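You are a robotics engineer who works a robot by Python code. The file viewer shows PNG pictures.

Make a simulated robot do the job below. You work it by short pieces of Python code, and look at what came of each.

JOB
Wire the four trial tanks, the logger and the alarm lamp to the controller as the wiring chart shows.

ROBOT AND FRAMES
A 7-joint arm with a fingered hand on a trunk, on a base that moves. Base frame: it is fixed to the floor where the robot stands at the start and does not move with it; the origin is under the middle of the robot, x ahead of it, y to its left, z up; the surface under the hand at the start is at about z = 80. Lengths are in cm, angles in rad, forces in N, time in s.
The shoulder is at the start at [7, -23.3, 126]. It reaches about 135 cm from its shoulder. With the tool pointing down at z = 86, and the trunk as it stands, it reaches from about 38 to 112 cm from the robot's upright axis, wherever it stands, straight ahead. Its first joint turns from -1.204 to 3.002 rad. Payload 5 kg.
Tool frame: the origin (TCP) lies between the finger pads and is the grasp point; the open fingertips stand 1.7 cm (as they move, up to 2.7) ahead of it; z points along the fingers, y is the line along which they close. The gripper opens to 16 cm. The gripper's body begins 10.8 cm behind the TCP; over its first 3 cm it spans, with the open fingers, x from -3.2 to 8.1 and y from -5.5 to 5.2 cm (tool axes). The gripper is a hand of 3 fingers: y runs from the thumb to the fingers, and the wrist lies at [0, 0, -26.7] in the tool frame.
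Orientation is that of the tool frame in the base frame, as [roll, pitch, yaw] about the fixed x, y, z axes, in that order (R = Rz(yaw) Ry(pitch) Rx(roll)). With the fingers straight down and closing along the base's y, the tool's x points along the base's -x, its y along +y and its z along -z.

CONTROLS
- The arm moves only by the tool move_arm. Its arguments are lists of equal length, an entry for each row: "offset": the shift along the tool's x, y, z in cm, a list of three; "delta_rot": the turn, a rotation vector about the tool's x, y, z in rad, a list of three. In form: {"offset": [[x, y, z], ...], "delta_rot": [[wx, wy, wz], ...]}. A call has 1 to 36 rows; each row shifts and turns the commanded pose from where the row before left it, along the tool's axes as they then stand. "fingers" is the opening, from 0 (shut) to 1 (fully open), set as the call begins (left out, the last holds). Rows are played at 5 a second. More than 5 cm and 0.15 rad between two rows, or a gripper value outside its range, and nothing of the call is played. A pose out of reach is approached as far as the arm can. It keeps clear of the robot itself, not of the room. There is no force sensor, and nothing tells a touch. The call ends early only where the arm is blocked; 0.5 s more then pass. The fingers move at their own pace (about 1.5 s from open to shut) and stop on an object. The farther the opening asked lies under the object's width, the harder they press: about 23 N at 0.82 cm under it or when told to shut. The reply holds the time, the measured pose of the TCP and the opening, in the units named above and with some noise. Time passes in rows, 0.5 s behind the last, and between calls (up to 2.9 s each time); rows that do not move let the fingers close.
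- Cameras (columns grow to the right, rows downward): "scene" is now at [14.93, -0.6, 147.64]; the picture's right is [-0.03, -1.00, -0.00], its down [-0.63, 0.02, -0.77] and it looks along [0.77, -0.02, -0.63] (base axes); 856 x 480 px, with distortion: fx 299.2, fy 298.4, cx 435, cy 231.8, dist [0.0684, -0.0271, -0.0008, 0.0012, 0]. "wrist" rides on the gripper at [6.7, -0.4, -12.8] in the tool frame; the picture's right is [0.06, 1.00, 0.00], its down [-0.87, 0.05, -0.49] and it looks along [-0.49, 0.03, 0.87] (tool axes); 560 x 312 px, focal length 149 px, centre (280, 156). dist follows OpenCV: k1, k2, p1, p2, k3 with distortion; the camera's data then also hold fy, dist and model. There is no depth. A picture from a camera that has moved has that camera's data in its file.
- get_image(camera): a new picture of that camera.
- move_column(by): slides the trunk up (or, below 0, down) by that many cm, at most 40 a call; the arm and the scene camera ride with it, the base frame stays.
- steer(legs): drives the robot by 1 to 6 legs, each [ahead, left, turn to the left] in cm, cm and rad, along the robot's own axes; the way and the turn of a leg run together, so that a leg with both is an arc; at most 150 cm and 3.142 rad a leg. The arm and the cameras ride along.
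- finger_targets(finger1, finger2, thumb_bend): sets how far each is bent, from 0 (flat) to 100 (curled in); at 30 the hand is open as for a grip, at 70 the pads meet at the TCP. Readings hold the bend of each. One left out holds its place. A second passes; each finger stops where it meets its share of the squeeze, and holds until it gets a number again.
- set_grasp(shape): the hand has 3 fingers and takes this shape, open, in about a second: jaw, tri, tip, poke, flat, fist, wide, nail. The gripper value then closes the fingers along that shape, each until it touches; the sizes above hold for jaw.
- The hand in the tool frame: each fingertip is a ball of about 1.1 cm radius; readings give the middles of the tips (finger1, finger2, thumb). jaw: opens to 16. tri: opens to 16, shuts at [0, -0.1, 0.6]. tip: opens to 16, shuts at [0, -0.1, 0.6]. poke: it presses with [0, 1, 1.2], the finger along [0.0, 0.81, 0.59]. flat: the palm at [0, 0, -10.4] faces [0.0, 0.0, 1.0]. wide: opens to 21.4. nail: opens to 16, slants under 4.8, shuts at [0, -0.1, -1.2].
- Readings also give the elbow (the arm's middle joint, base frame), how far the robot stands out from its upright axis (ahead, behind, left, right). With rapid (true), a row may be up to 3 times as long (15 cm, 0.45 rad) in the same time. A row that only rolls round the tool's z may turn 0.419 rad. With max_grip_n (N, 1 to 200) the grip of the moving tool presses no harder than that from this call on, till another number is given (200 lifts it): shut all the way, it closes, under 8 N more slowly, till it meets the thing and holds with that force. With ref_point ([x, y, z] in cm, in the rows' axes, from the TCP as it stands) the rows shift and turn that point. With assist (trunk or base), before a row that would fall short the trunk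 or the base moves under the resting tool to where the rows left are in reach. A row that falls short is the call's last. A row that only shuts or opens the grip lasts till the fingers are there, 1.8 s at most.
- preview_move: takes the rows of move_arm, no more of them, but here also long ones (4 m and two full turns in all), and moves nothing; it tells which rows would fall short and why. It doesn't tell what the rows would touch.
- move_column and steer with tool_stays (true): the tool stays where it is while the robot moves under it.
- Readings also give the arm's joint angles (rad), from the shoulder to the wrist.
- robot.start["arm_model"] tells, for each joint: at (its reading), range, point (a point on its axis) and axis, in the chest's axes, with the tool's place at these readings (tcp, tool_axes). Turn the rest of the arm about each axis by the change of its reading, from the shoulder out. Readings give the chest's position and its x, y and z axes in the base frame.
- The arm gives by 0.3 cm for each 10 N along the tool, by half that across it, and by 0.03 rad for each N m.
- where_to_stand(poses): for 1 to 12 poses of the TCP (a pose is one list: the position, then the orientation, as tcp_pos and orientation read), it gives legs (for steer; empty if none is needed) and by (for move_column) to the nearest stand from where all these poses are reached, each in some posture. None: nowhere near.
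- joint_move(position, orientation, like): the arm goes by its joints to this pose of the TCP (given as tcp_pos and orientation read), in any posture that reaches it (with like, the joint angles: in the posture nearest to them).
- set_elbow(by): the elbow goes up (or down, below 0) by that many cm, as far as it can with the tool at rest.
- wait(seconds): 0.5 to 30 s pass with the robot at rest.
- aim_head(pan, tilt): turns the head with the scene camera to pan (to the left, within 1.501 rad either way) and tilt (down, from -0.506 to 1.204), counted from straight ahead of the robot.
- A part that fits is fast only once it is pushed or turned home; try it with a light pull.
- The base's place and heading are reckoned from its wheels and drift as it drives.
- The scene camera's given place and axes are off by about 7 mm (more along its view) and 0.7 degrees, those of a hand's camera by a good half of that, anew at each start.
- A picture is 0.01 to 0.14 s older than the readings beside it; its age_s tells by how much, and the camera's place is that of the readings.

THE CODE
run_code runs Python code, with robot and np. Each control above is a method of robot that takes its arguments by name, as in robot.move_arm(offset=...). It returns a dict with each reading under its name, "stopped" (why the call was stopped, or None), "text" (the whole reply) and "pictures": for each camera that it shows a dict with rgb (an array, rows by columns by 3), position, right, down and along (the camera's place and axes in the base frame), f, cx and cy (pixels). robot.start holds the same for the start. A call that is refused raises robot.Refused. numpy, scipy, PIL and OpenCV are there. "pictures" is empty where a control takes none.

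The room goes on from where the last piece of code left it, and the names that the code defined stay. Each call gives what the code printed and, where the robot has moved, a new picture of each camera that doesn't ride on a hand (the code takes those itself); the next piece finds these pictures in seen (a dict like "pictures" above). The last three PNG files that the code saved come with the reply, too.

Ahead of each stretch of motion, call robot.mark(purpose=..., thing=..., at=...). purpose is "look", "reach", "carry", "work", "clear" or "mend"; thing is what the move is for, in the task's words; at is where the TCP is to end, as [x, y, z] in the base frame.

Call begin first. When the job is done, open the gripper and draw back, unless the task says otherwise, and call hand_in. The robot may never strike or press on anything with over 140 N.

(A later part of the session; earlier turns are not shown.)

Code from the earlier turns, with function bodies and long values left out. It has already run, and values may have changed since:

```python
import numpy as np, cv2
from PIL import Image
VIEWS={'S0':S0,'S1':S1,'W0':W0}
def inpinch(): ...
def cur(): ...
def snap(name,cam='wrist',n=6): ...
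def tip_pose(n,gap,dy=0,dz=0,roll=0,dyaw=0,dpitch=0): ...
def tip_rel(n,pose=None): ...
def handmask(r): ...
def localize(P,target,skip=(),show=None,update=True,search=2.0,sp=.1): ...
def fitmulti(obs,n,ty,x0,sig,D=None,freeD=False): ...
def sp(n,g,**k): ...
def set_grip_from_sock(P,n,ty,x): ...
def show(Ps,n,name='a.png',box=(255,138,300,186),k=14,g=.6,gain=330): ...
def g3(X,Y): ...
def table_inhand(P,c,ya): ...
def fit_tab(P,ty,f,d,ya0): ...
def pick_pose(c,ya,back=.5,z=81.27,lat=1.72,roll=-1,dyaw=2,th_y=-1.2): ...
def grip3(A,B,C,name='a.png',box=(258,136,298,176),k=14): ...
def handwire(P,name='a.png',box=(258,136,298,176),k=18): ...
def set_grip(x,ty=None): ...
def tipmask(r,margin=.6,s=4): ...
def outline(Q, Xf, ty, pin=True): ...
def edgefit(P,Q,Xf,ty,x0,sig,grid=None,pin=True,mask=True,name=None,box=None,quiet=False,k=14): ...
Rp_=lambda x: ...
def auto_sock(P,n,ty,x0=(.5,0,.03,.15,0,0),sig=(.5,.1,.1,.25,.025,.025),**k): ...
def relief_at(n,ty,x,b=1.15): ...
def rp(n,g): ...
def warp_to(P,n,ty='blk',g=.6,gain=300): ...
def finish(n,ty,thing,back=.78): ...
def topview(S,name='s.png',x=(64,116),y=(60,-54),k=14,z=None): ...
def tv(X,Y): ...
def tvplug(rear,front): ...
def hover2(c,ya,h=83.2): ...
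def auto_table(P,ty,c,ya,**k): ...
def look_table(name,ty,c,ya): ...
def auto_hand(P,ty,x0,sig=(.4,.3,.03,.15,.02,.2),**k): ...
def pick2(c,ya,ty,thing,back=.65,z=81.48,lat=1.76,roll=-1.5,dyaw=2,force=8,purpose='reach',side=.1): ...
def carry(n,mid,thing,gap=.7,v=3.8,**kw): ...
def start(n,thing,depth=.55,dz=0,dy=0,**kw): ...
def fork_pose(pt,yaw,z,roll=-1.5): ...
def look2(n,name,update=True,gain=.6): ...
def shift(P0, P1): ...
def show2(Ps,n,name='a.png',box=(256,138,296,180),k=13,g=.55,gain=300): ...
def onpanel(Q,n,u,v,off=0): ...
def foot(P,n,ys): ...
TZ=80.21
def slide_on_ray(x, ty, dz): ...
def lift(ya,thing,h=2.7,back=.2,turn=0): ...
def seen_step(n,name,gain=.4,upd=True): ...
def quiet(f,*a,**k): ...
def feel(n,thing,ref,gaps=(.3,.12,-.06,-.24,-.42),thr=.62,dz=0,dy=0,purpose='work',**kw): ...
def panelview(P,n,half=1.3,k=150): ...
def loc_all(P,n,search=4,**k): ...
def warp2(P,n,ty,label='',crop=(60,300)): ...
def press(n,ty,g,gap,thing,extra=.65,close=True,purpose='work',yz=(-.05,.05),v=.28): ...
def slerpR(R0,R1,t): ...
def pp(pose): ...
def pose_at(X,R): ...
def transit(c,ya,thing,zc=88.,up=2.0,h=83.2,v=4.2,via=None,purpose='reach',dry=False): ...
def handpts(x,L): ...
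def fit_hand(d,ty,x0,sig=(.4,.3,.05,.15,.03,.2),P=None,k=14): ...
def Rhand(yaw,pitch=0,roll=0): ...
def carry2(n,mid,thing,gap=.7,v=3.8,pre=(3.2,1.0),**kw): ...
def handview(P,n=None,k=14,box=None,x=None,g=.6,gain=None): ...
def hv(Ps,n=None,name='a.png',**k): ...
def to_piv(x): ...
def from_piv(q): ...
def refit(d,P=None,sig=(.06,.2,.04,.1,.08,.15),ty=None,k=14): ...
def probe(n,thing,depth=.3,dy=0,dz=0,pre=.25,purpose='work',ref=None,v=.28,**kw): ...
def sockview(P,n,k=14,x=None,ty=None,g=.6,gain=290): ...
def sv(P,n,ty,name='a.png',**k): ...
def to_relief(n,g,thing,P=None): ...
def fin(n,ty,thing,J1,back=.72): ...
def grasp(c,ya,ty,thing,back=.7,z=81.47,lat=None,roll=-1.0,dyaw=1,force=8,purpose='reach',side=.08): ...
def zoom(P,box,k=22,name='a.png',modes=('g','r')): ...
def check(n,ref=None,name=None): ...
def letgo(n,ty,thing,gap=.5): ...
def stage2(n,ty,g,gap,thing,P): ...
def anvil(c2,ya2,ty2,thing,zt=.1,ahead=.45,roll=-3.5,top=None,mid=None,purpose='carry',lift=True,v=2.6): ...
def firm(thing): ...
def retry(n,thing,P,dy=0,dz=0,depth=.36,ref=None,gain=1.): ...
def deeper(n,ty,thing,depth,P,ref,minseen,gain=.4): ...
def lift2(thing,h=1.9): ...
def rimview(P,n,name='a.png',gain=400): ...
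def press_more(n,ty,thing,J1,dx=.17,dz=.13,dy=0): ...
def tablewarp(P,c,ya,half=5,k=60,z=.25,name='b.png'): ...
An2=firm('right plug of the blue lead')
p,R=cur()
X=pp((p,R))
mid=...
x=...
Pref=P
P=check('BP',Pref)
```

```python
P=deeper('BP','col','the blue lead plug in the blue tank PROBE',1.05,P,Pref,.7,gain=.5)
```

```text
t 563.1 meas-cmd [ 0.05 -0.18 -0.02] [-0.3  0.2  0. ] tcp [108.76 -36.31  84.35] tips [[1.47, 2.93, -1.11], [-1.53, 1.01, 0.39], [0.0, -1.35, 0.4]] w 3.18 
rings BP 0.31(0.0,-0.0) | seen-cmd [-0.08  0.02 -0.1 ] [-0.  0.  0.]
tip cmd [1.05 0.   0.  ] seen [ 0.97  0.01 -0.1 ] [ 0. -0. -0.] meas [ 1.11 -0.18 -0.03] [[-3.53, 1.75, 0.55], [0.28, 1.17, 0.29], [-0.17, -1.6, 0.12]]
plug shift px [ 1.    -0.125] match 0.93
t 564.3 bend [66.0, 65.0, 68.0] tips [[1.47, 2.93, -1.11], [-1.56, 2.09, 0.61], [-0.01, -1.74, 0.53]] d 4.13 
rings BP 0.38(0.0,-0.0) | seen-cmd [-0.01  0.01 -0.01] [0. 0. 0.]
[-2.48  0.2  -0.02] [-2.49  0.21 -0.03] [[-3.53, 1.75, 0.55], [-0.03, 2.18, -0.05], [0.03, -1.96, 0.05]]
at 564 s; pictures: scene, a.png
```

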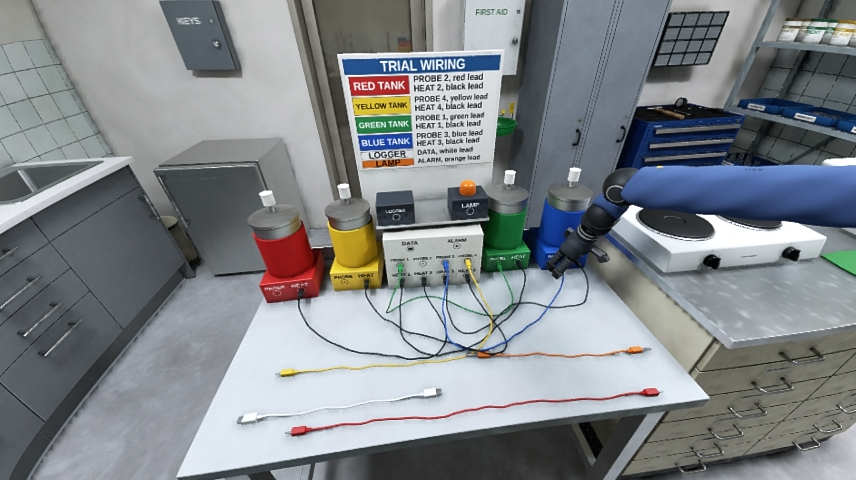

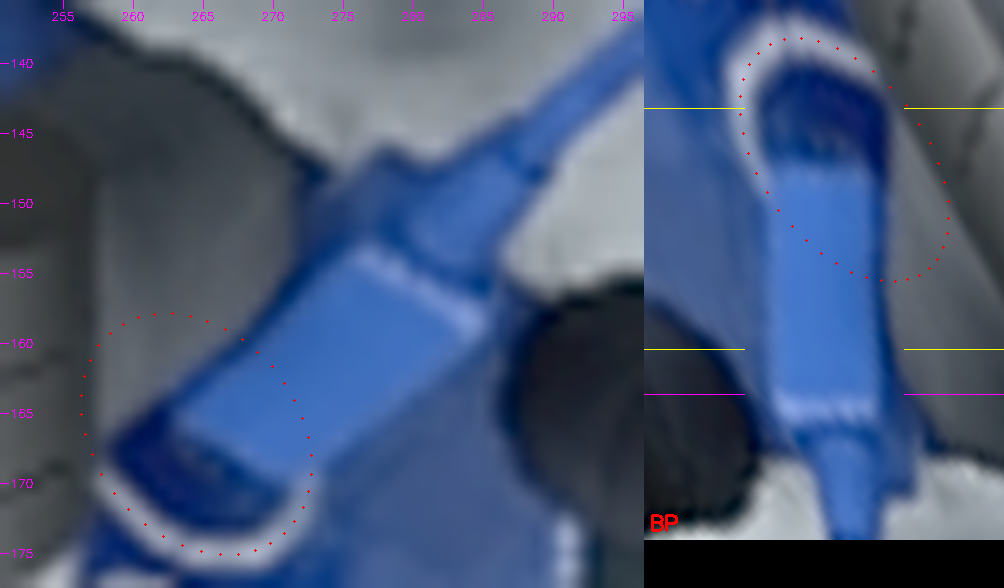

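```python
J1=stage2('BP','col',[-4.48,-.04,-.03],.65,'the blue lead plug in the blue tank PROBE',P)
```

```text
t 565.6 meas-cmd [ 0.05 -0.26 -0.02] [ 0.3 -0.  -0.2] tcp [106.76 -36.28  84.19] tips [[1.47, 2.93, -1.11], [-1.56, 2.09, 0.61], [0.01, -1.59, 0.55]] w 3.5 
rings BP 0.38(-0.0,-0.0) | seen-cmd [-0.01 -0.06 -0.03] [-0.  0. -0.]
[-4.48  0.06 -0.25] [[-3.53, 1.75, 0.55], [-0.03, 2.18, -0.05], [-0.04, -1.83, 0.01]]
t 567.0 bend [66.0, 71.0, 70.0] tips [[1.47, 2.93, -1.11], [-1.59, 0.77, 0.38], [-0.05, -1.06, 0.43]] d 2.39 
rings BP 0.38(0.0,-0.0) | seen-cmd [-0.03  0.03 -0.03] [0. 0. 0.]
t 568.5 meas-cmd [-0.2  -0.13  0.13] [0.2 0.  0. ] tcp [108.11 -36.36  84.27] tips [[1.47, 2.93, -1.11], [-1.59, 0.77, 0.38], [0.06, -0.88, 0.36]] w 2.86 
rings BP 0.29(0.1,0.0) BH 0.65(-0.0,-0.0) | seen-cmd [-0.47  0.07  0.19] [0. 0. 0.]
[[-3.53, 1.75, 0.55], [0.42, 0.97, 0.35], [-0.41, -1.19, 0.08]] [-3.13  0.09 -0.15] [-3.61  0.14  0.04]
at 569 s; pictures: scene, b.png
```

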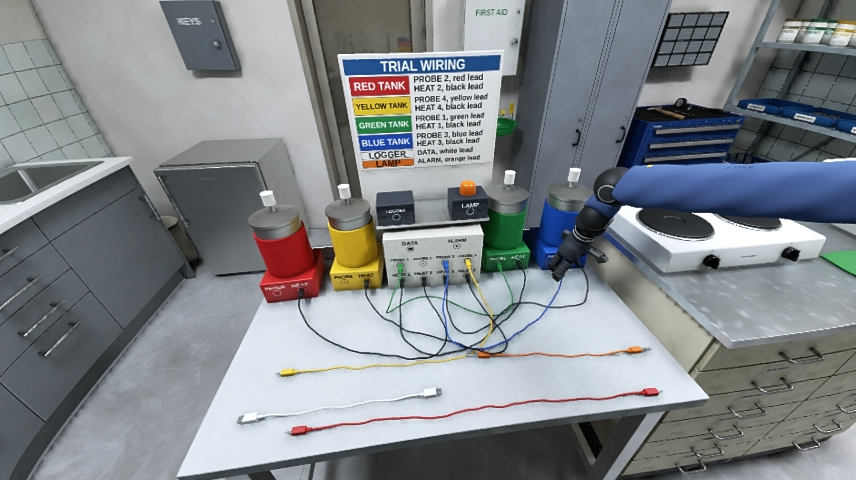

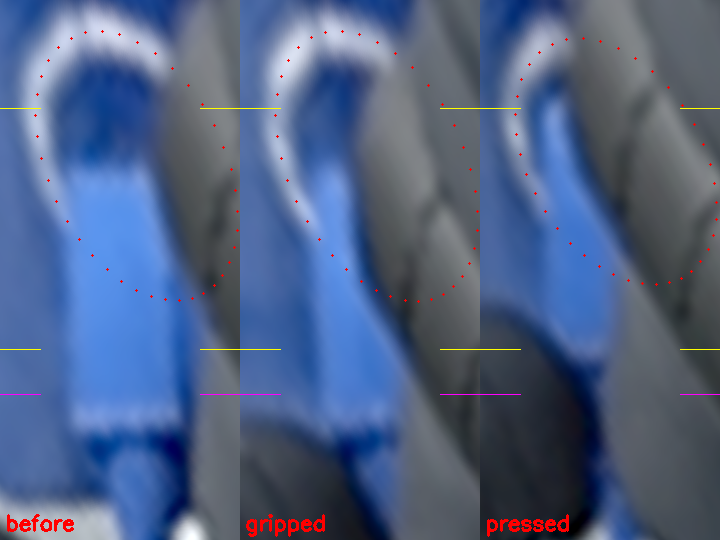

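```python
J3=fin('BP','col','blue lead plug in the blue tank PROBE',J1,back=.72)
```

```text
t 569.6 meas-cmd [ 0.26 -0.02  0.09] [ 0.2 -0.1 -0. ] tcp [107.39 -36.32  84.27] tips [[1.49, 2.76, -1.13], [-1.51, 0.61, 0.38], [-0.03, -1.2, 0.45]] w 3.1 
rings BP 0.33(0.0,0.1) | seen-cmd [0.08 0.13 0.14] [ 0. -0.  0.]
t 570.5 bend [66.0, 65.0, 69.0] tips [[1.49, 2.76, -1.13], [-1.55, 2.12, 0.59], [0.01, -1.39, 0.54]] d 3.84 
rings BP 0.36(0.0,0.0) | seen-cmd [0.   0.01 0.01] [ 0. -0.  0.]
at 571 s; pictures: scene, b.png, s.png
```

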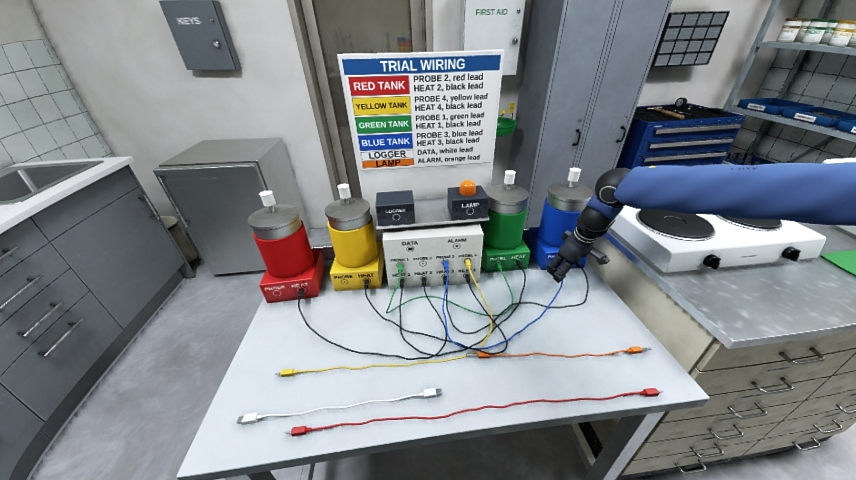

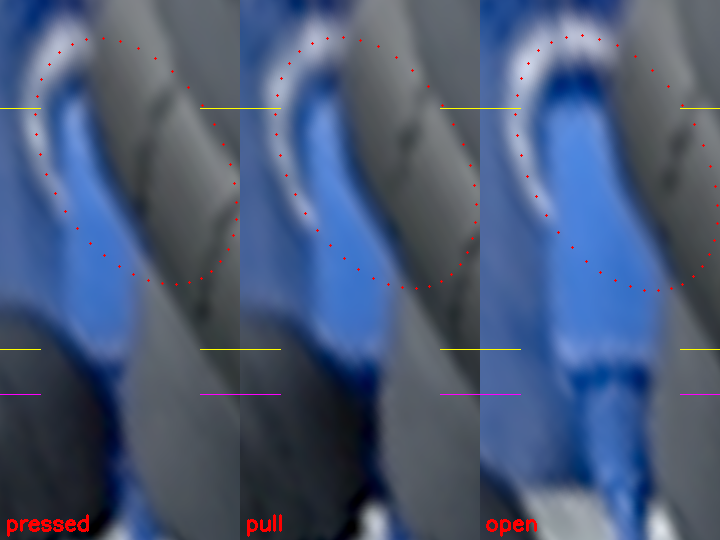

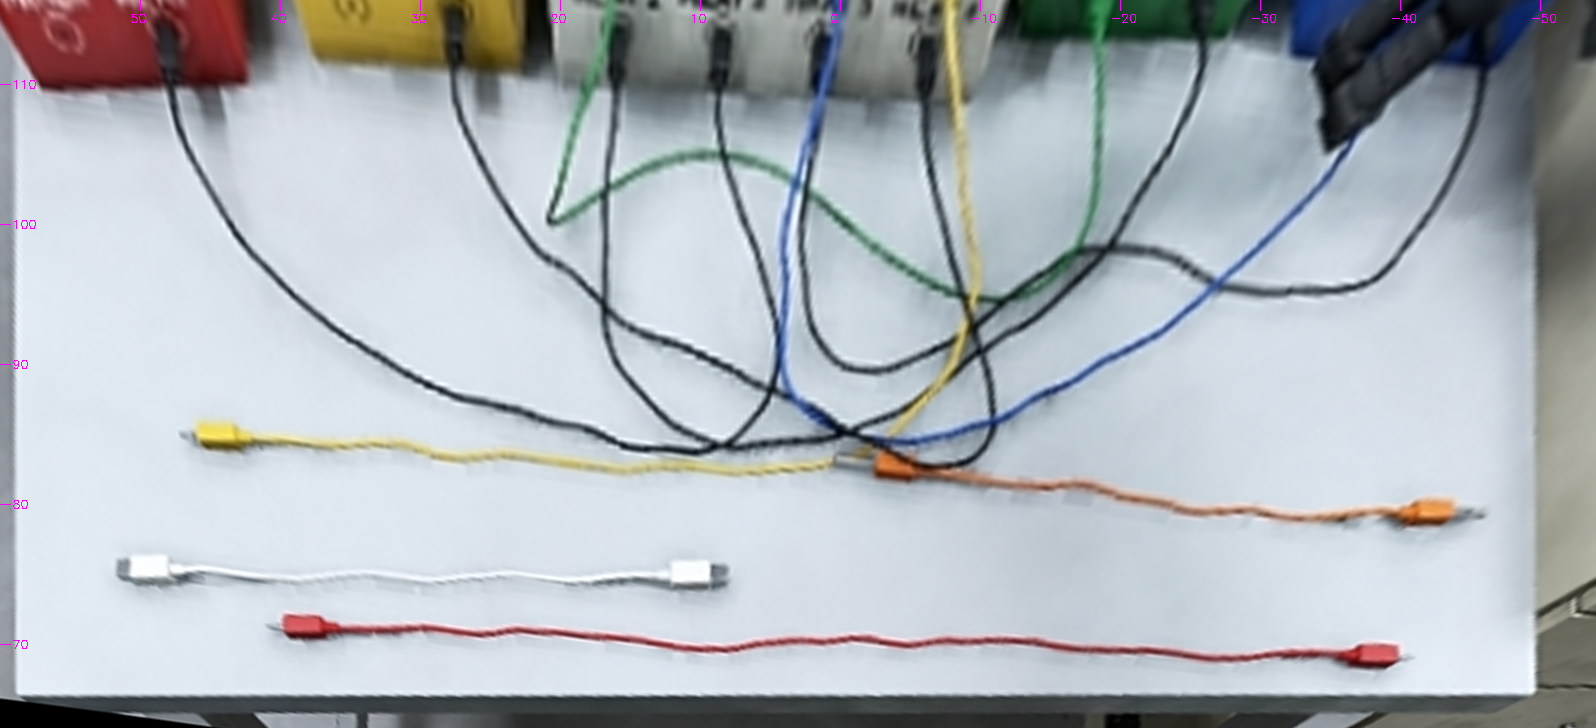

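```python
c=np.array([69.22,-38.15,TZ+.56]); ya=-91
if transit(c,ya,'right plug of the red lead',zc=88):
    P,c,ya=look_table('Rh','col',c,ya); print(inpinch().tolist())
    c2,ya2=auto_table(VIEWS['Bh'],'or',[79.45,-42.1],-90); Image.fromarray(VIEWS['Bh']['fitim']).save('c.png')
```

```text
17 rows
t 574.3 meas-cmd [0.25 0.05 0.14] [-0.3 -0.1 -0.1] tcp [ 68.59 -36.78  83.56] tips [[1.49, 2.76, -1.13], [-1.44, 1.98, 0.62], [0.01, -1.39, 0.54]] w 3.29 
edges 59/78 rms 0.25 plug [ 69.16 -38.15] yaw -92.1 sd [0.013 0.039 0.011]
[[-3.5, 1.59, 0.59], [-0.09, 2.03, -0.08], [-0.11, -1.64, -0.01]]
edges 78/78 rms 0.20 plug [ 79.35 -41.93] yaw -89.6 sd [0.017 0.082 0.014]
at 574 s; pictures: scene, a.png, c.png
```

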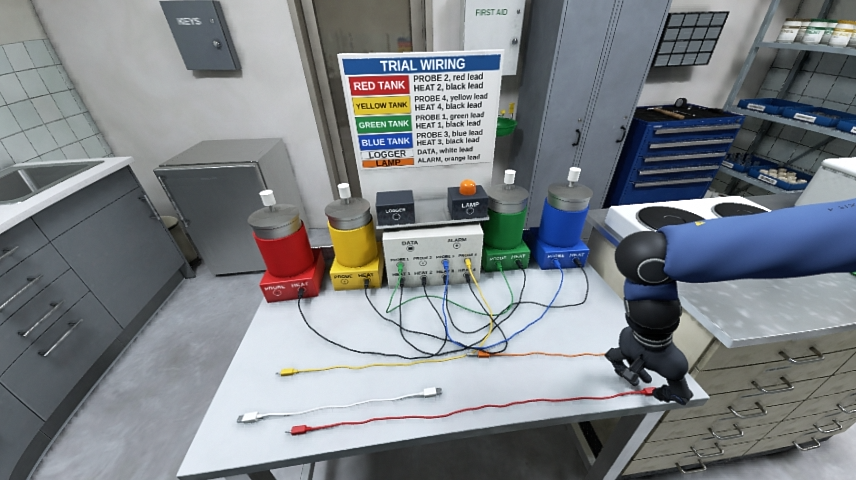

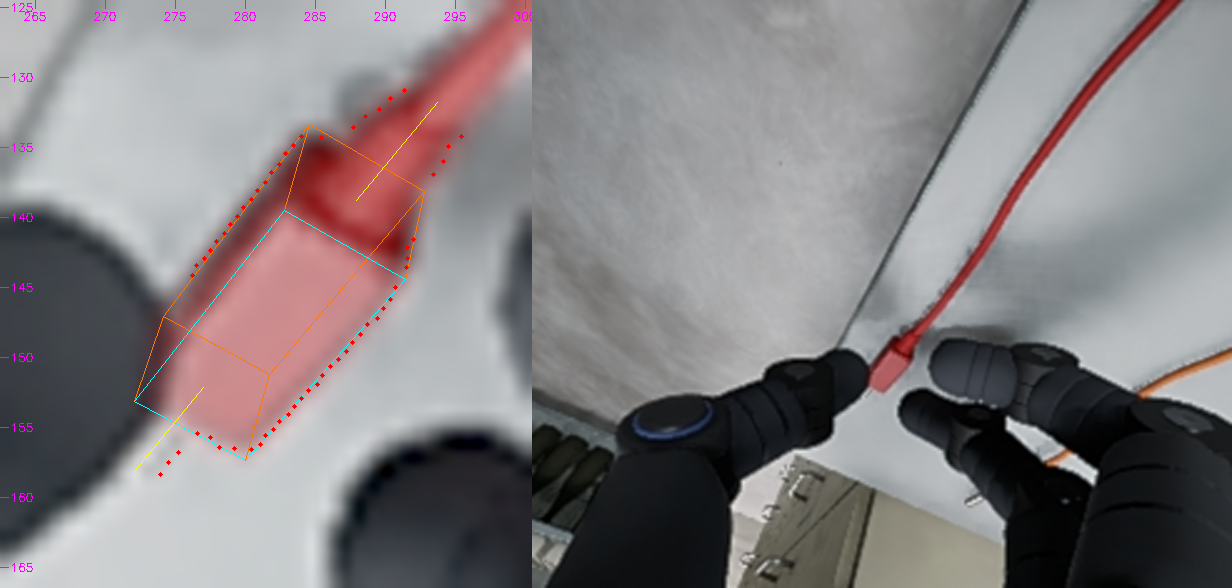

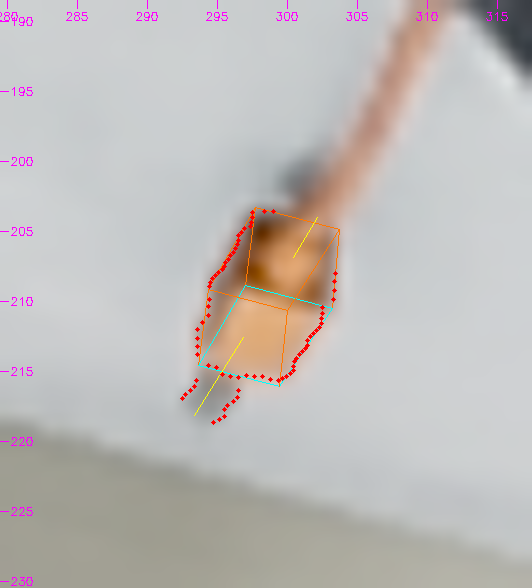

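```python
import inspect
print(c,ya,c2,ya2)
S=snap('S',cam='scene'); topview(S)
```

```text
[ 69.164 -38.154  80.77 ] -92.06814004729756 [ 79.353 -41.928  80.76 ] -89.55979487021872
at 574 s; pictures: s.png
```

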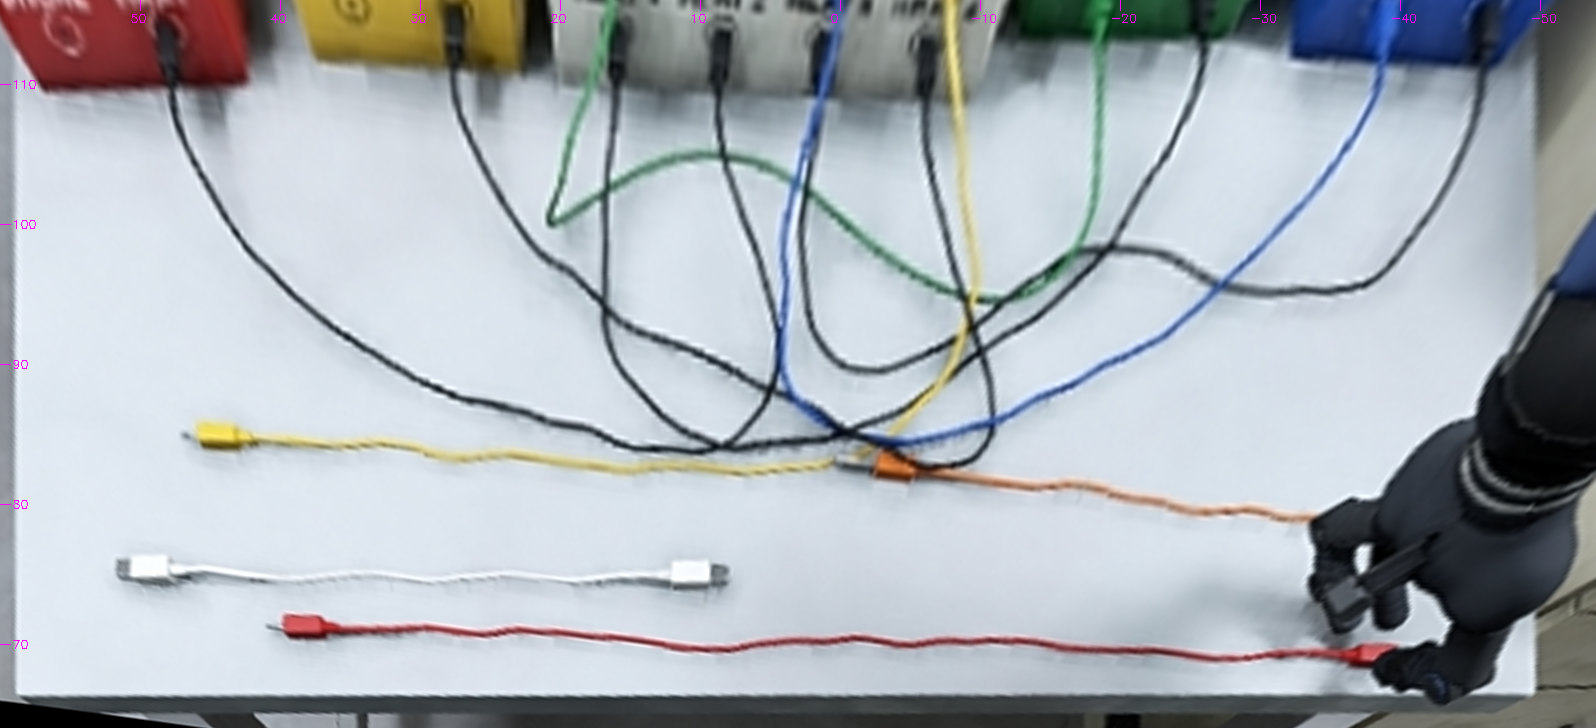

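```python
thing='right plug of the red lead'
A,B,x=grasp(c,ya,'col',thing,back=.64,z=81.49,roll=-1)
```

```text
t 575.3 meas-cmd [-0.16 -0.1  -0.03] [0.1 0.3 0.1] tcp [ 68.72 -36.81  81.77] tips [[1.49, 2.76, -1.13], [-1.44, 1.98, 0.62], [0.01, -1.39, 0.54]] w 3.27 
tips z [81.965 81.283 81.437]
t 576.3 bend [66.0, 70.0, 69.0] tips [[1.49, 2.76, -1.13], [-1.48, 1.26, 0.43], [0.0, -1.49, 0.49]] d 3.12 
hand z [81.77 81.7  81.7 ] plug z in pinch -0.62 [[-3.5, 1.59, 0.59], [0.15, 1.38, 0.2], [-0.08, -1.73, 0.05]]
edges 41/80 rms 0.21 in hand [ 0.55 -0.04 -0.62] [-3.1  0.2 11.4] sd [0.05 0.02 0.03] [0.8 1.  2.2]
tip in pinch [ 3.3  -0.19 -0.61]
at 576 s; pictures: scene, a.png
```

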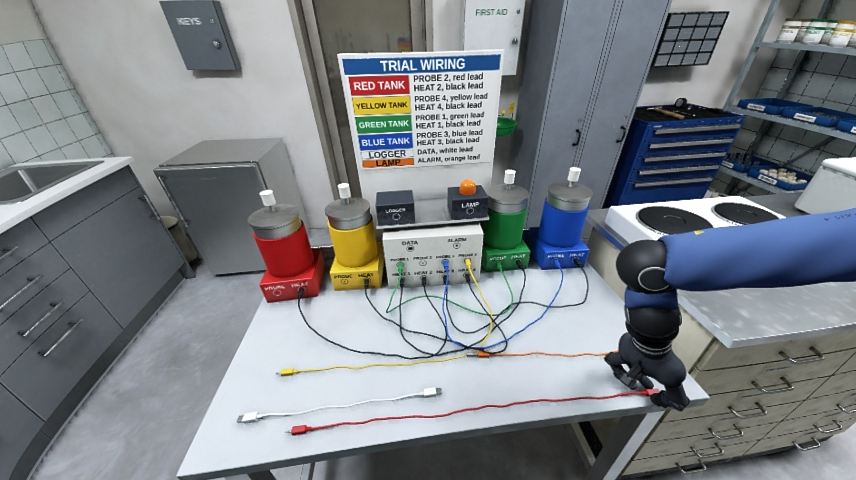

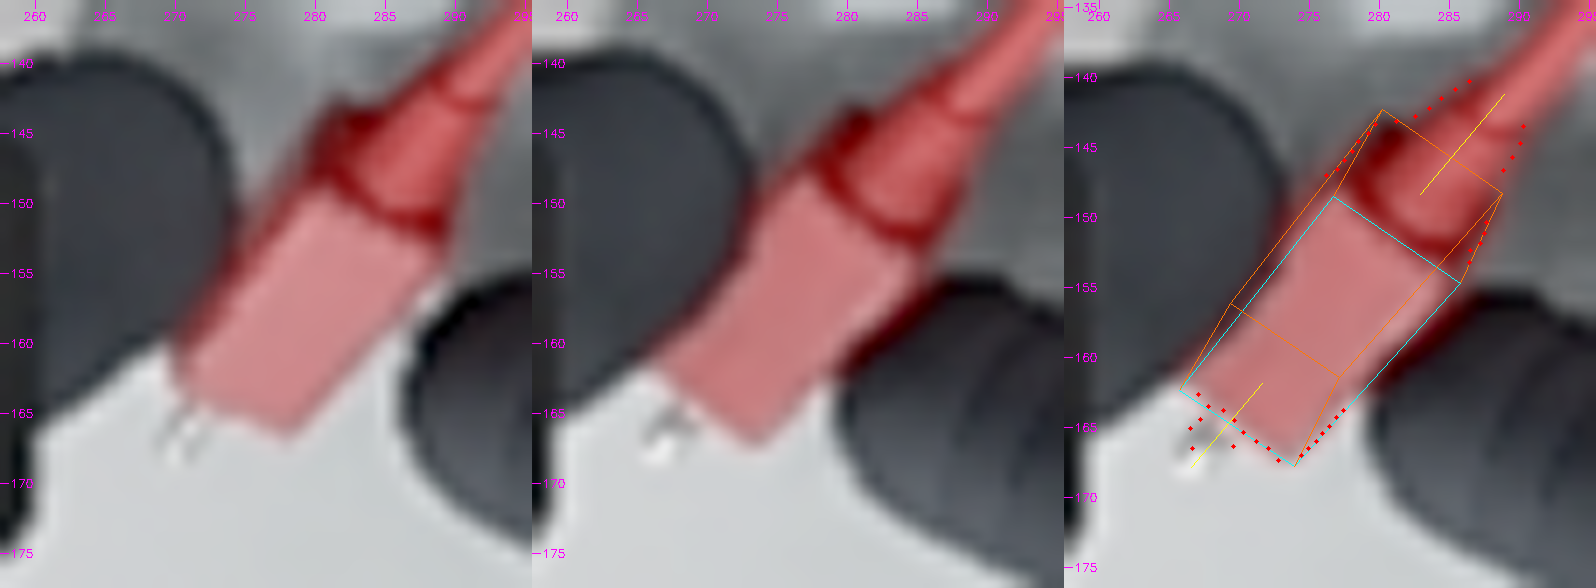

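```python
x=x.copy(); x[5]=np.radians(2); set_grip(x,'col')
An=anvil([79.37,-41.95],-89.6,'or',thing,zt=.1,ahead=.25,v=2.0)
hv([B,An],box=(250,128,304,182)) if 'box' in inspect.signature(hv).parameters else None
```

```text
tip in pinch [ 3.3  -0.19 -0.61]
t 579.4 meas-cmd [-0.06 -0.08 -0.19] [ 0.  -0.   0.1] tcp [ 79.03 -40.86  82.07] tips [[1.49, 2.76, -1.13], [-1.46, 1.23, 0.41], [-0.01, -1.38, 0.49]] w 3.29 
plug z in pinch 0.38 [[-3.5, 1.59, 0.59], [0.14, 1.35, 0.22], [-0.12, -1.63, 0.04]] lag -0.24
tip in pinch [ 3.3  -0.19  0.38]
at 580 s; pictures: scene
```

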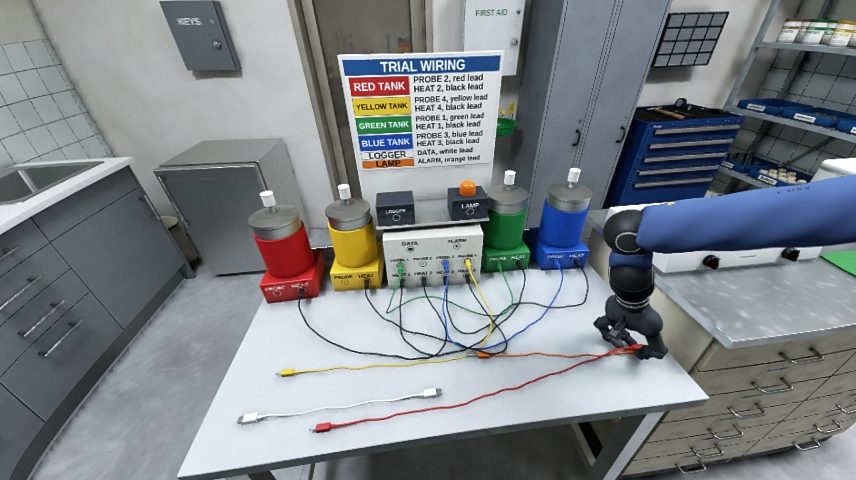

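```python
hv([B,An],box=(250,128,304,182))
```

```text
at 580 s; pictures: a.png
```

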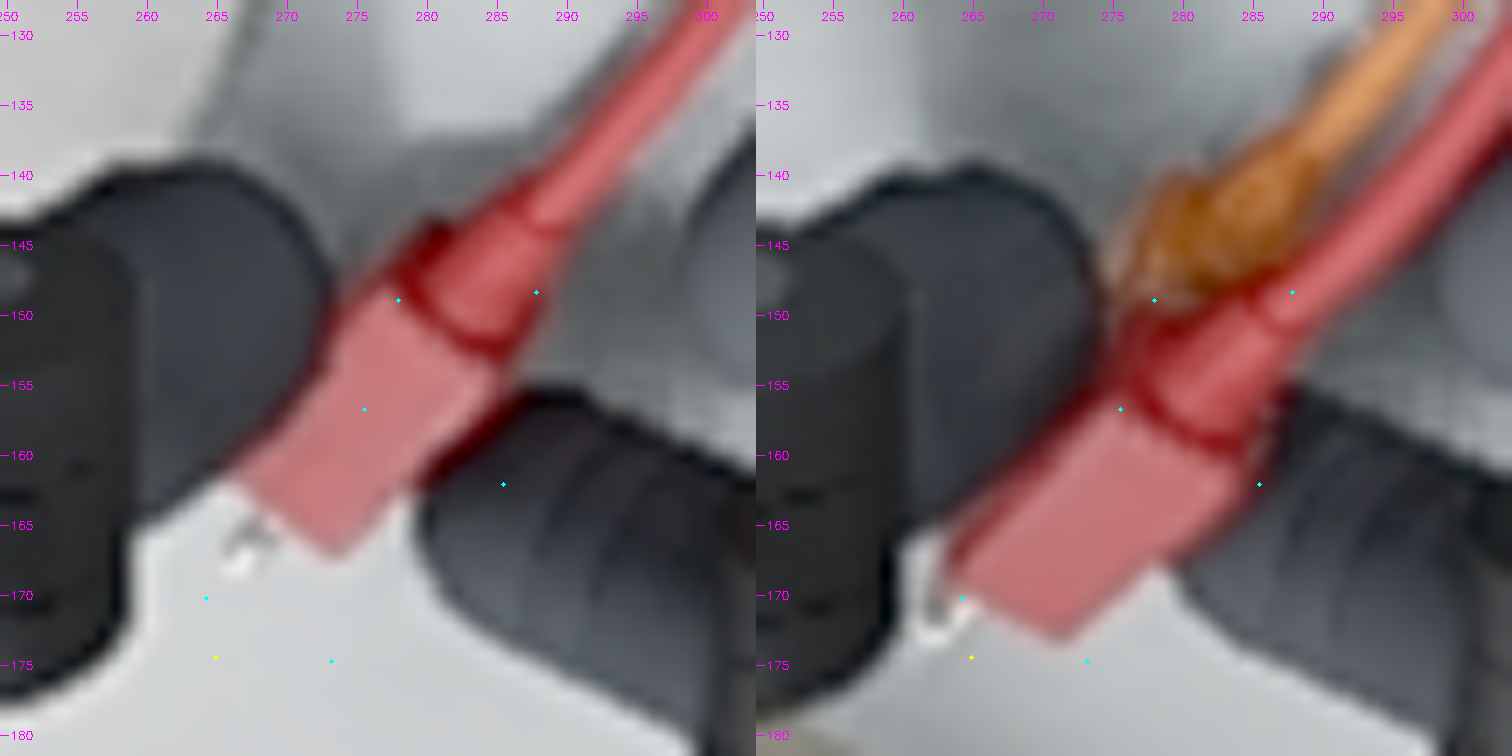

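```python
An2=firm(thing); hv([An,An2],box=(254,140,300,182),k=16)
```

```text
t 581.0 bend [66.0, 70.0, 69.0] tips [[1.49, 2.94, -1.1], [-1.51, 1.06, 0.55], [-0.02, -1.26, 0.31]] d 2.77 
[[-3.55, 1.75, 0.53], [0.29, 1.21, 0.13], [-0.21, -1.51, 0.2]]
at 581 s; pictures: scene, a.png
```

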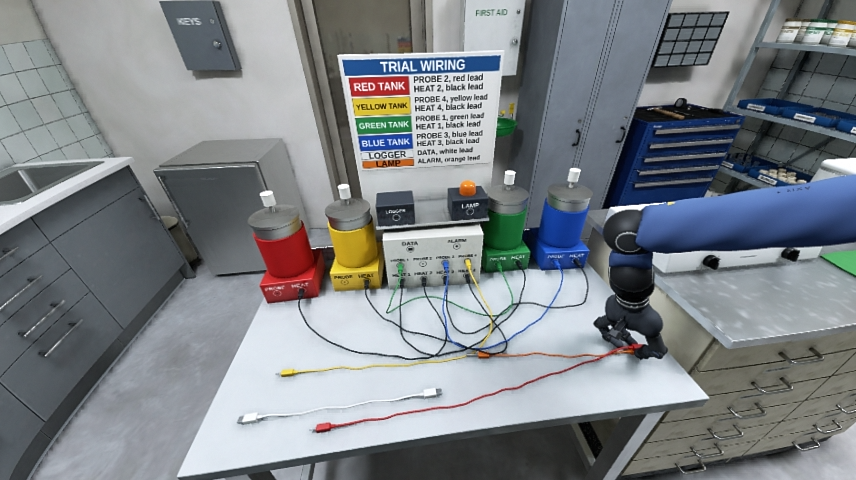

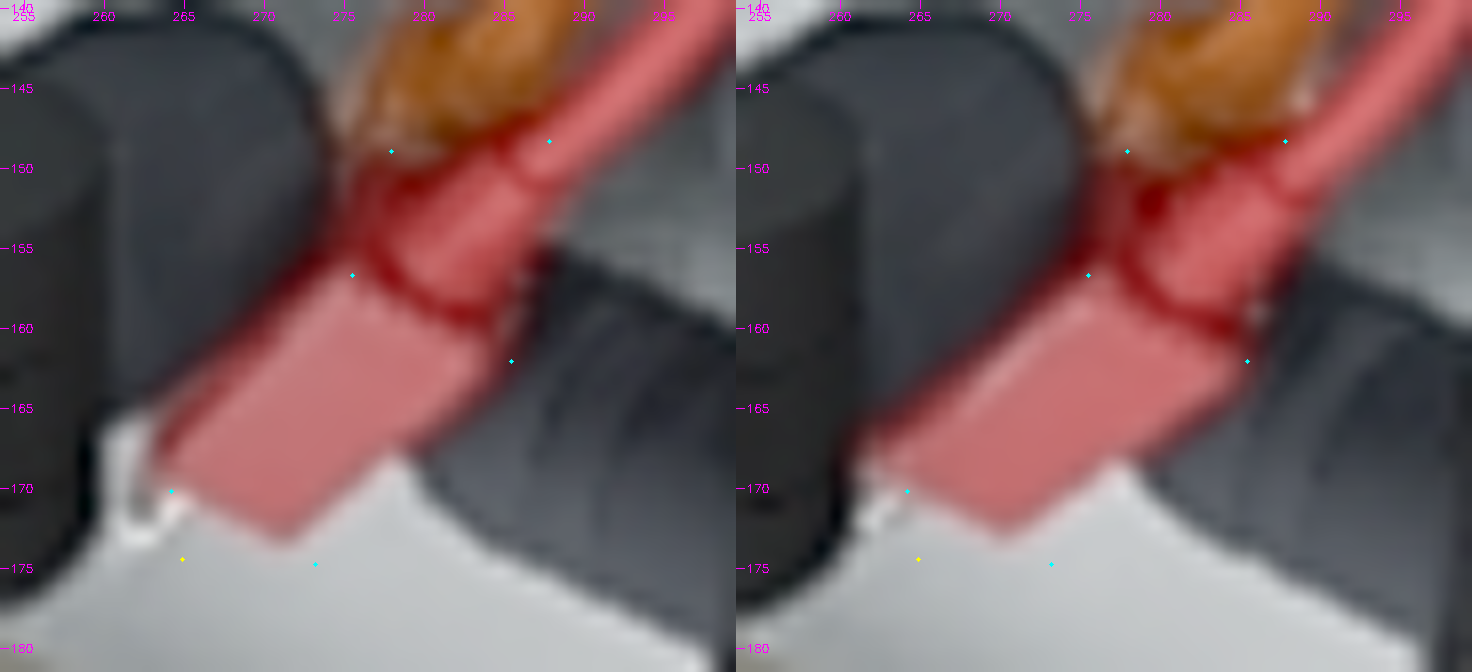

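```python
x=fit_hand({(-1,-1,1):(276.4,156.4),(-1,1,1):(285.2,161.1),(1,1,1):(270.2,173.6),(1,-1,1):(261.8,168.9),'r':(288.3,150.4)},'col',[.65,-.25,.28,-.17,0,.1],sig=(.3,.3,.08,.2,.015,.2),P=An2); set_grip(x)
print(pp(cur()), tip_pose('P2',.7)[0], pp(tip_pose('P2',3.0,dz=.8)))
```

```text
in hand [ 0.72 -0.2   0.23] [-11.    0.3  -1.4] sd [0.08 0.04 0.07] [0.8 0.7 2.6] res [-0.4  0.5 -0.1  1.1  0.1 -0.3 -0.  -0.1  0.5 -1.1]
tip in pinch [ 3.42 -0.72  0.24]
[ 79.421 -41.642  81.756] [104.986   8.54   90.082] [103.428   9.122  90.554]
at 581 s; pictures: none, as the robot has not moved
```

```python
p,R=cur(); X=pp((p,R))
mid=[pose_at(X+[0,0,2.4],R)+(1.5,),pose_at([80,-29,96],Rhand(-76)),pose_at([87,-9,104],Rhand(-36)),pose_at([96,6,97],Rhand(2))]
n='P2'
P=carry2(n,mid,thing,pre=(3.0,.8),v=4.2)
```

```text
22 rows
t 585.7 meas-cmd [-0.07 -0.07  0.01] [ 0.3  0.2 -0.1] tcp [104.92   8.47  90.09] tips [[1.49, 2.94, -1.1], [-1.51, 1.06, 0.55], [-0.02, -1.26, 0.31]] w 3.09 
rings DATA 1.00(-0.0,-0.0) ALARM 1.00(-0.0,-0.0) P2 0.47(0.1,0.2) | seen-cmd [-0.01  0.04 -0.08] [ 0.1  0.  -0. ]
tip [-0.78 -0.04 -0.09] [-0.1 -0.2  0.3]
at 587 s; pictures: scene
```

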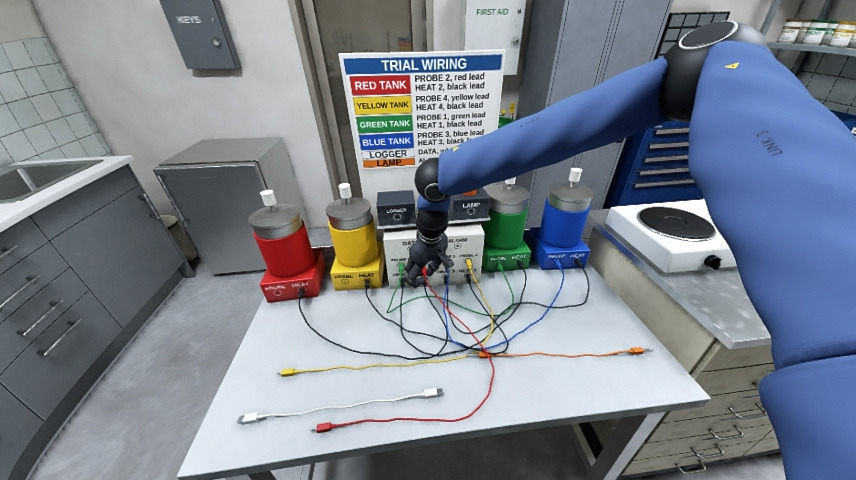

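```python
P=snap('P2b',n=16); localize(P,n,update=False); hv([An2,P],n,box=(250,142,296,186),k=16)
```

```text
rings DATA 1.00(-0.0,-0.0) ALARM 1.00(-0.0,-0.0) P2 0.47(0.1,0.2) | seen-cmd [ 0. -0. -0.] [ 0.  0. -0.]
at 593 s; pictures: a.png
```

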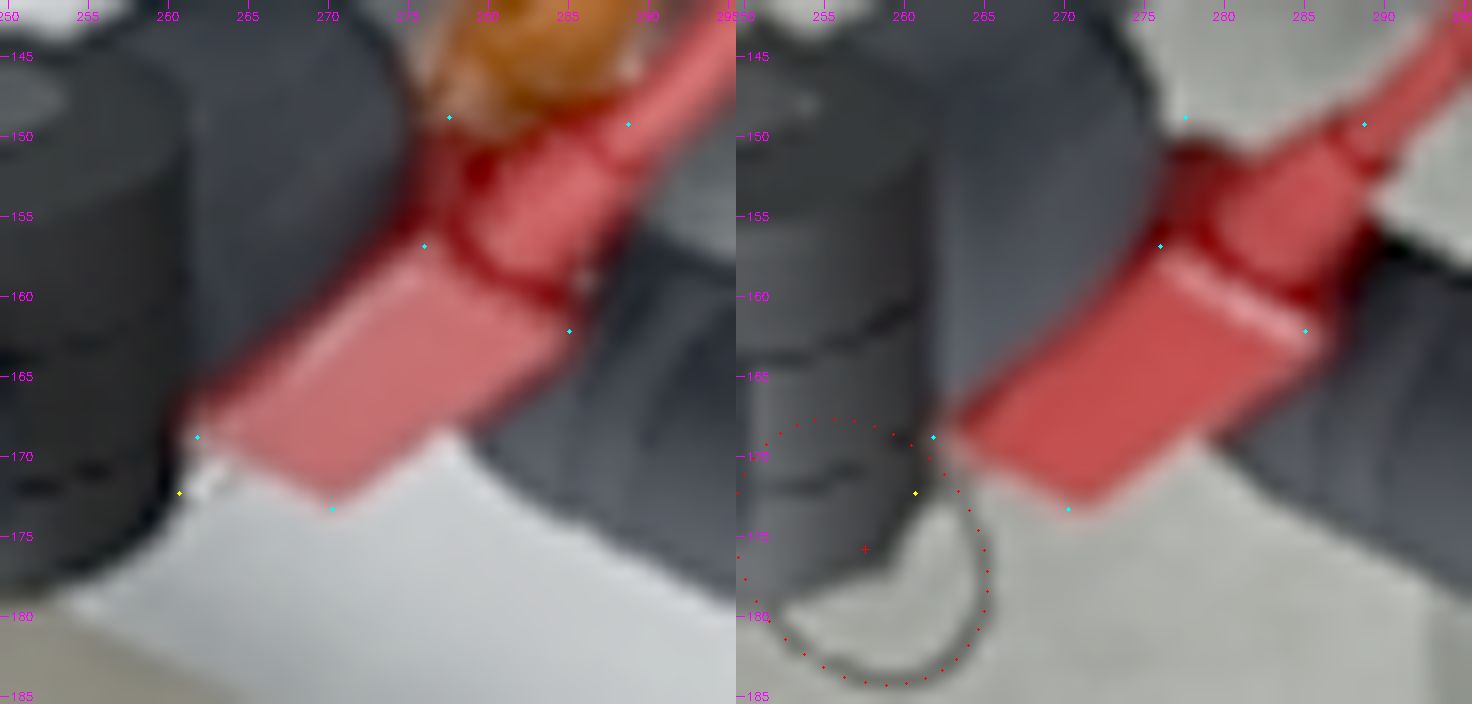

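```python
x=refit({(-1,-1,1):(276.6,156.8),(-1,1,1):(286.4,162.3),(1,1,1):(271.4,173.9),(1,-1,1):(262.6,169.0),'r':(289.4,149.7)},P,sig=(.06,.25,.04,.1,.06,.15)); set_grip(x)
Pref=P; P=probe(n,thing,depth=.36,pre=.25,dy=.02,ref=Pref); hv([Pref,P],n,box=(250,142,296,186),k=16)
```

```text
in hand [ 0.71 -0.09  0.23] [-10.1   0.5   0.2] piv change [-0.01  0.1  -0.  ] sd [0.04 0.03 0.03] [0.8 1.  2.6] res [ 0.2  0.2 -0.5  0.2 -0.1 -0.1  0.2  0.1  0.2 -0.3]
tip in pinch [ 3.41 -0.57  0.25]
t 594.4 meas-cmd [ 0.12 -0.14  0.06] [-0.2  0.1  0.2] tcp [106.07   8.42  90.09] tips [[1.49, 2.94, -1.1], [-1.53, 1.24, 0.51], [-0.02, -1.26, 0.31]] w 3.06 
rings DATA 0.99(0.0,-0.0) ALARM 1.00(-0.0,0.0) P2 0.34(-0.1,0.1) | seen-cmd [ 0.13 -0.03  0.01] [-0.2 -0.1  0.1]
tip cmd [0.36 0.02 0.  ] seen [0.49 0.01 0.01] [ 0.1  0.1 -0.2] meas [ 0.49 -0.1   0.05] [[-3.55, 1.75, 0.53], [0.23, 1.38, 0.15], [-0.21, -1.51, 0.2]]
plug shift px [0.125 0.125] match 0.98
at 595 s; pictures: scene, a.png
```

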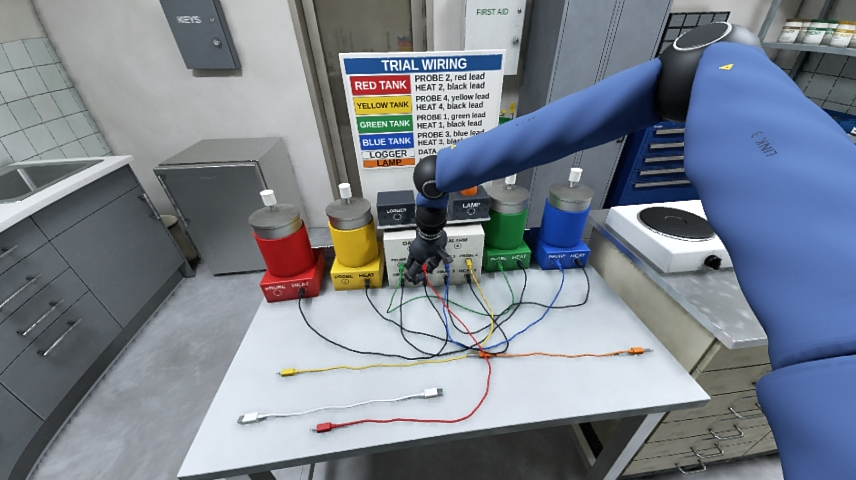

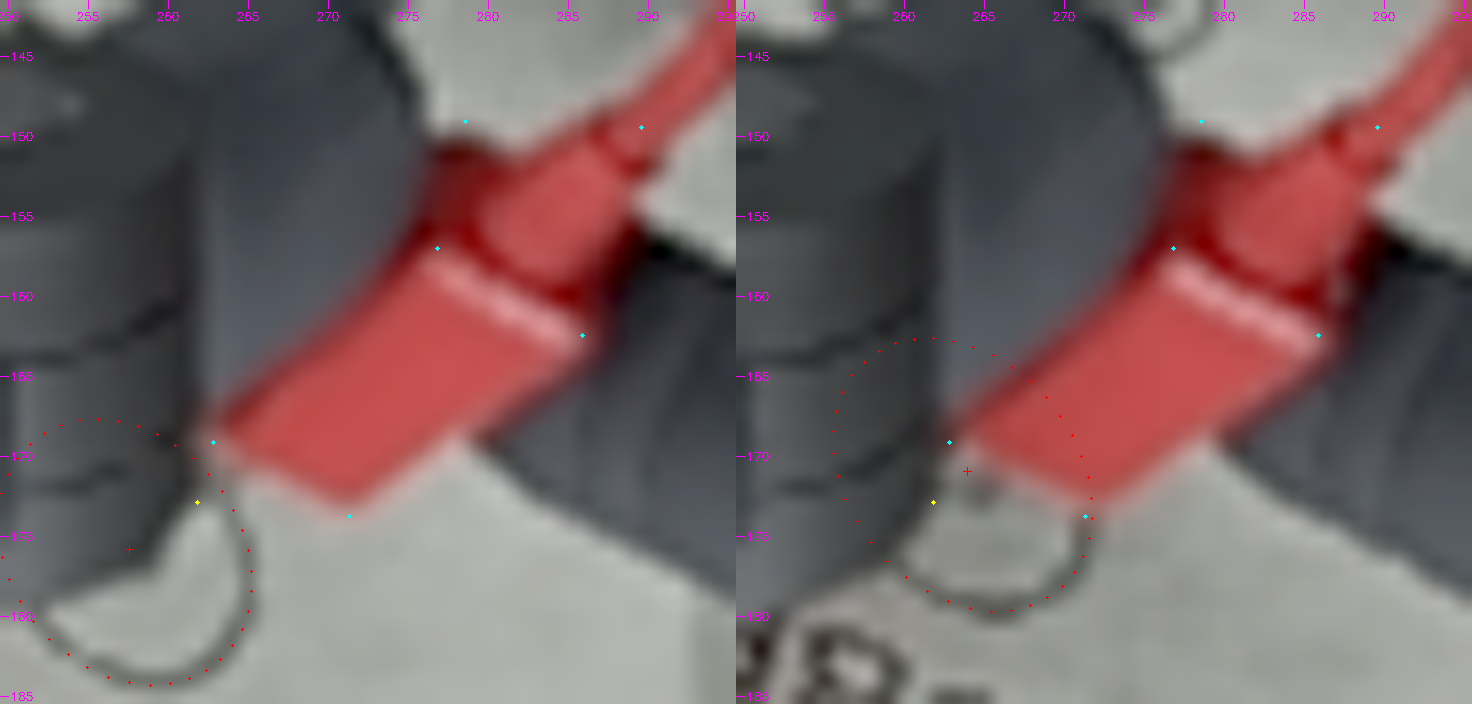

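```python
P=deeper(n,'col',thing,1.05,P,Pref,.7)
```

```text
t 595.6 meas-cmd [ 0.05 -0.14  0.01] [-0.2  0.2  0.3] tcp [106.75   8.37  90.09] tips [[1.49, 2.94, -1.1], [-1.46, 1.32, 0.47], [-0.01, -1.12, 0.32]] w 2.98 
rings DATA 0.98(0.0,-0.1) ALARM 1.00(-0.0,0.0) P2 0.31(0.1,0.2) | seen-cmd [ 0.01 -0.01 -0.07] [-0.2 -0.   0.1]
tip cmd [ 1.05 -0.    0.  ] seen [ 1.06 -0.01 -0.07] [ 0.1  0.  -0.2] meas [ 1.1  -0.11  0.  ] [[-3.55, 1.75, 0.53], [0.13, 1.43, 0.15], [-0.27, -1.39, 0.17]]
plug shift px [ 1.125 -0.125] match 0.98
t 596.6 bend [65.0, 65.0, 68.0] tips [[1.49, 2.94, -1.1], [-1.55, 2.11, 0.56], [0.01, -1.59, 0.48]] d 4.02 
rings DATA 0.98(-0.0,-0.1) ALARM 1.00(-0.0,0.0) P2 0.40(0.0,0.2) | seen-cmd [ 0.17 -0.02 -0.01] [-0.2 -0.1  0.1]
[-2.41 -0.04 -0.22] [-2.24 -0.05 -0.23] [[-3.55, 1.75, 0.53], [-0.06, 2.19, -0.01], [-0.06, -1.83, 0.07]]
at 599 s; pictures: scene, a.png
```

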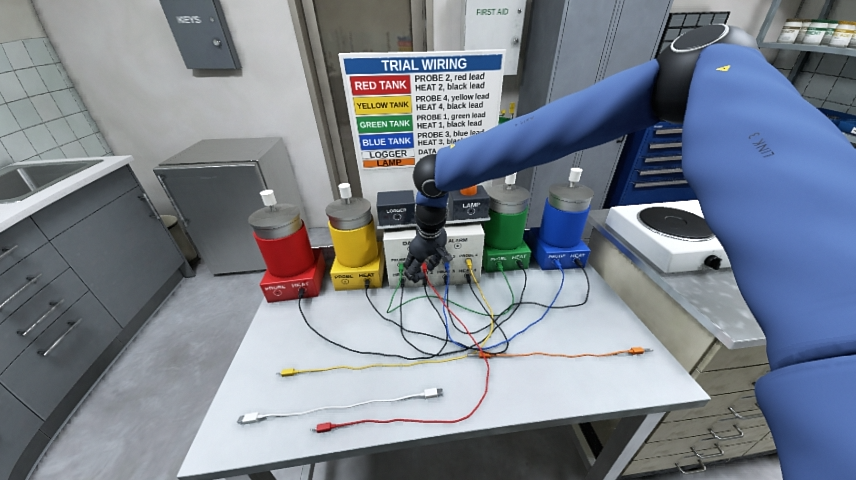

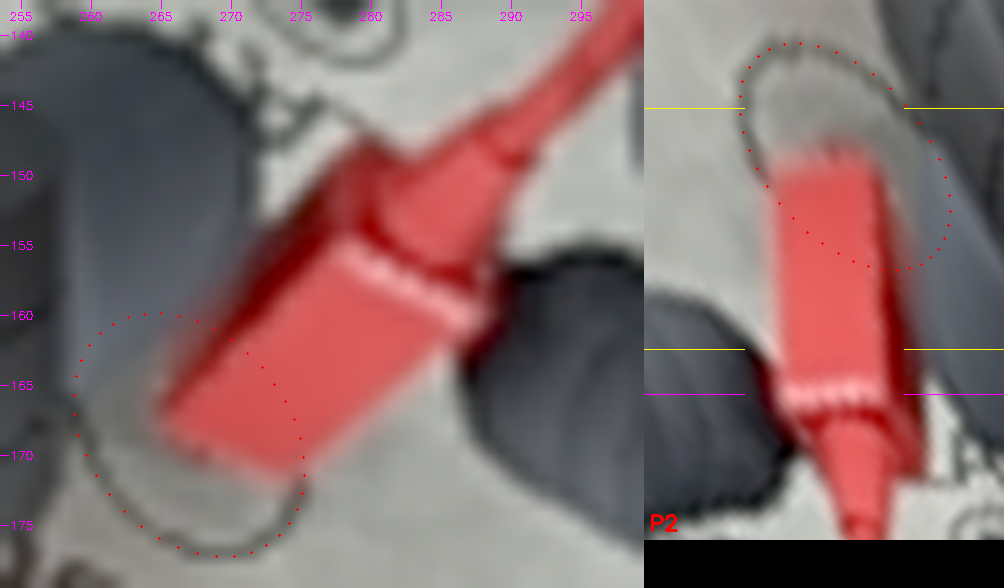

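```python
gap=.52
J1=stage2(n,'col',[-(2.68+1.15+gap),-.12,0],gap,thing,P)
```

```text
t 600.4 meas-cmd [ 0.14 -0.03  0.15] [-0.2 -0.1 -0. ] tcp [104.81   8.55  90.13] tips [[1.49, 2.94, -1.1], [-1.55, 2.11, 0.56], [0.01, -1.59, 0.48]] w 3.5 
rings DATA 0.99(-0.0,0.0) ALARM 1.00(0.1,-0.0) P2 0.39(0.1,0.2) P4 0.69(-0.5,0.0) GP 0.74(-0.9,-0.1) | seen-cmd [ 0.06 -0.02  0.01] [-0.1 -0.  -0.1]
[-4.31  0.01 -0.19] [[-3.55, 1.75, 0.53], [-0.06, 2.19, -0.01], [-0.06, -1.83, 0.07]]
t 601.5 bend [65.0, 71.0, 70.0] tips [[1.49, 2.94, -1.1], [-1.57, 0.74, 0.55], [-0.02, -1.11, 0.4]] d 2.42 
rings DATA 1.00(0.0,-0.0) ALARM 1.00(0.0,-0.0) P2 0.30(-0.0,0.5) P4 0.71(-0.4,-0.0) GP 0.69(-0.8,-0.2) | seen-cmd [-0.04  0.08  0.02] [-0.2 -0.   0. ]
t 603.0 meas-cmd [-0.43  0.11  0.03] [-0.2  0.1  0.2] tcp [106.04   8.56  90.18] tips [[1.49, 2.94, -1.1], [-1.51, 0.91, 0.38], [-0.07, -0.9, 0.41]] w 2.85 
rings DATA 0.99(0.1,-0.0) ALARM 0.65(0.9,-0.2) P2 0.22(-0.1,0.4) P3 0.62(-0.5,0.1) P4 0.64(-0.7,-0.0) GP 0.65(-0.3,-0.0) | seen-cmd [-0.37  0.12  0.01] [-0.2 -0.1 -0. ]
[[-3.55, 1.75, 0.53], [0.29, 1.07, 0.31], [-0.27, -1.16, 0.07]] [-3.13  0.09 -0.15] [-3.51  0.2  -0.14]
at 603 s; pictures: scene, b.png
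```

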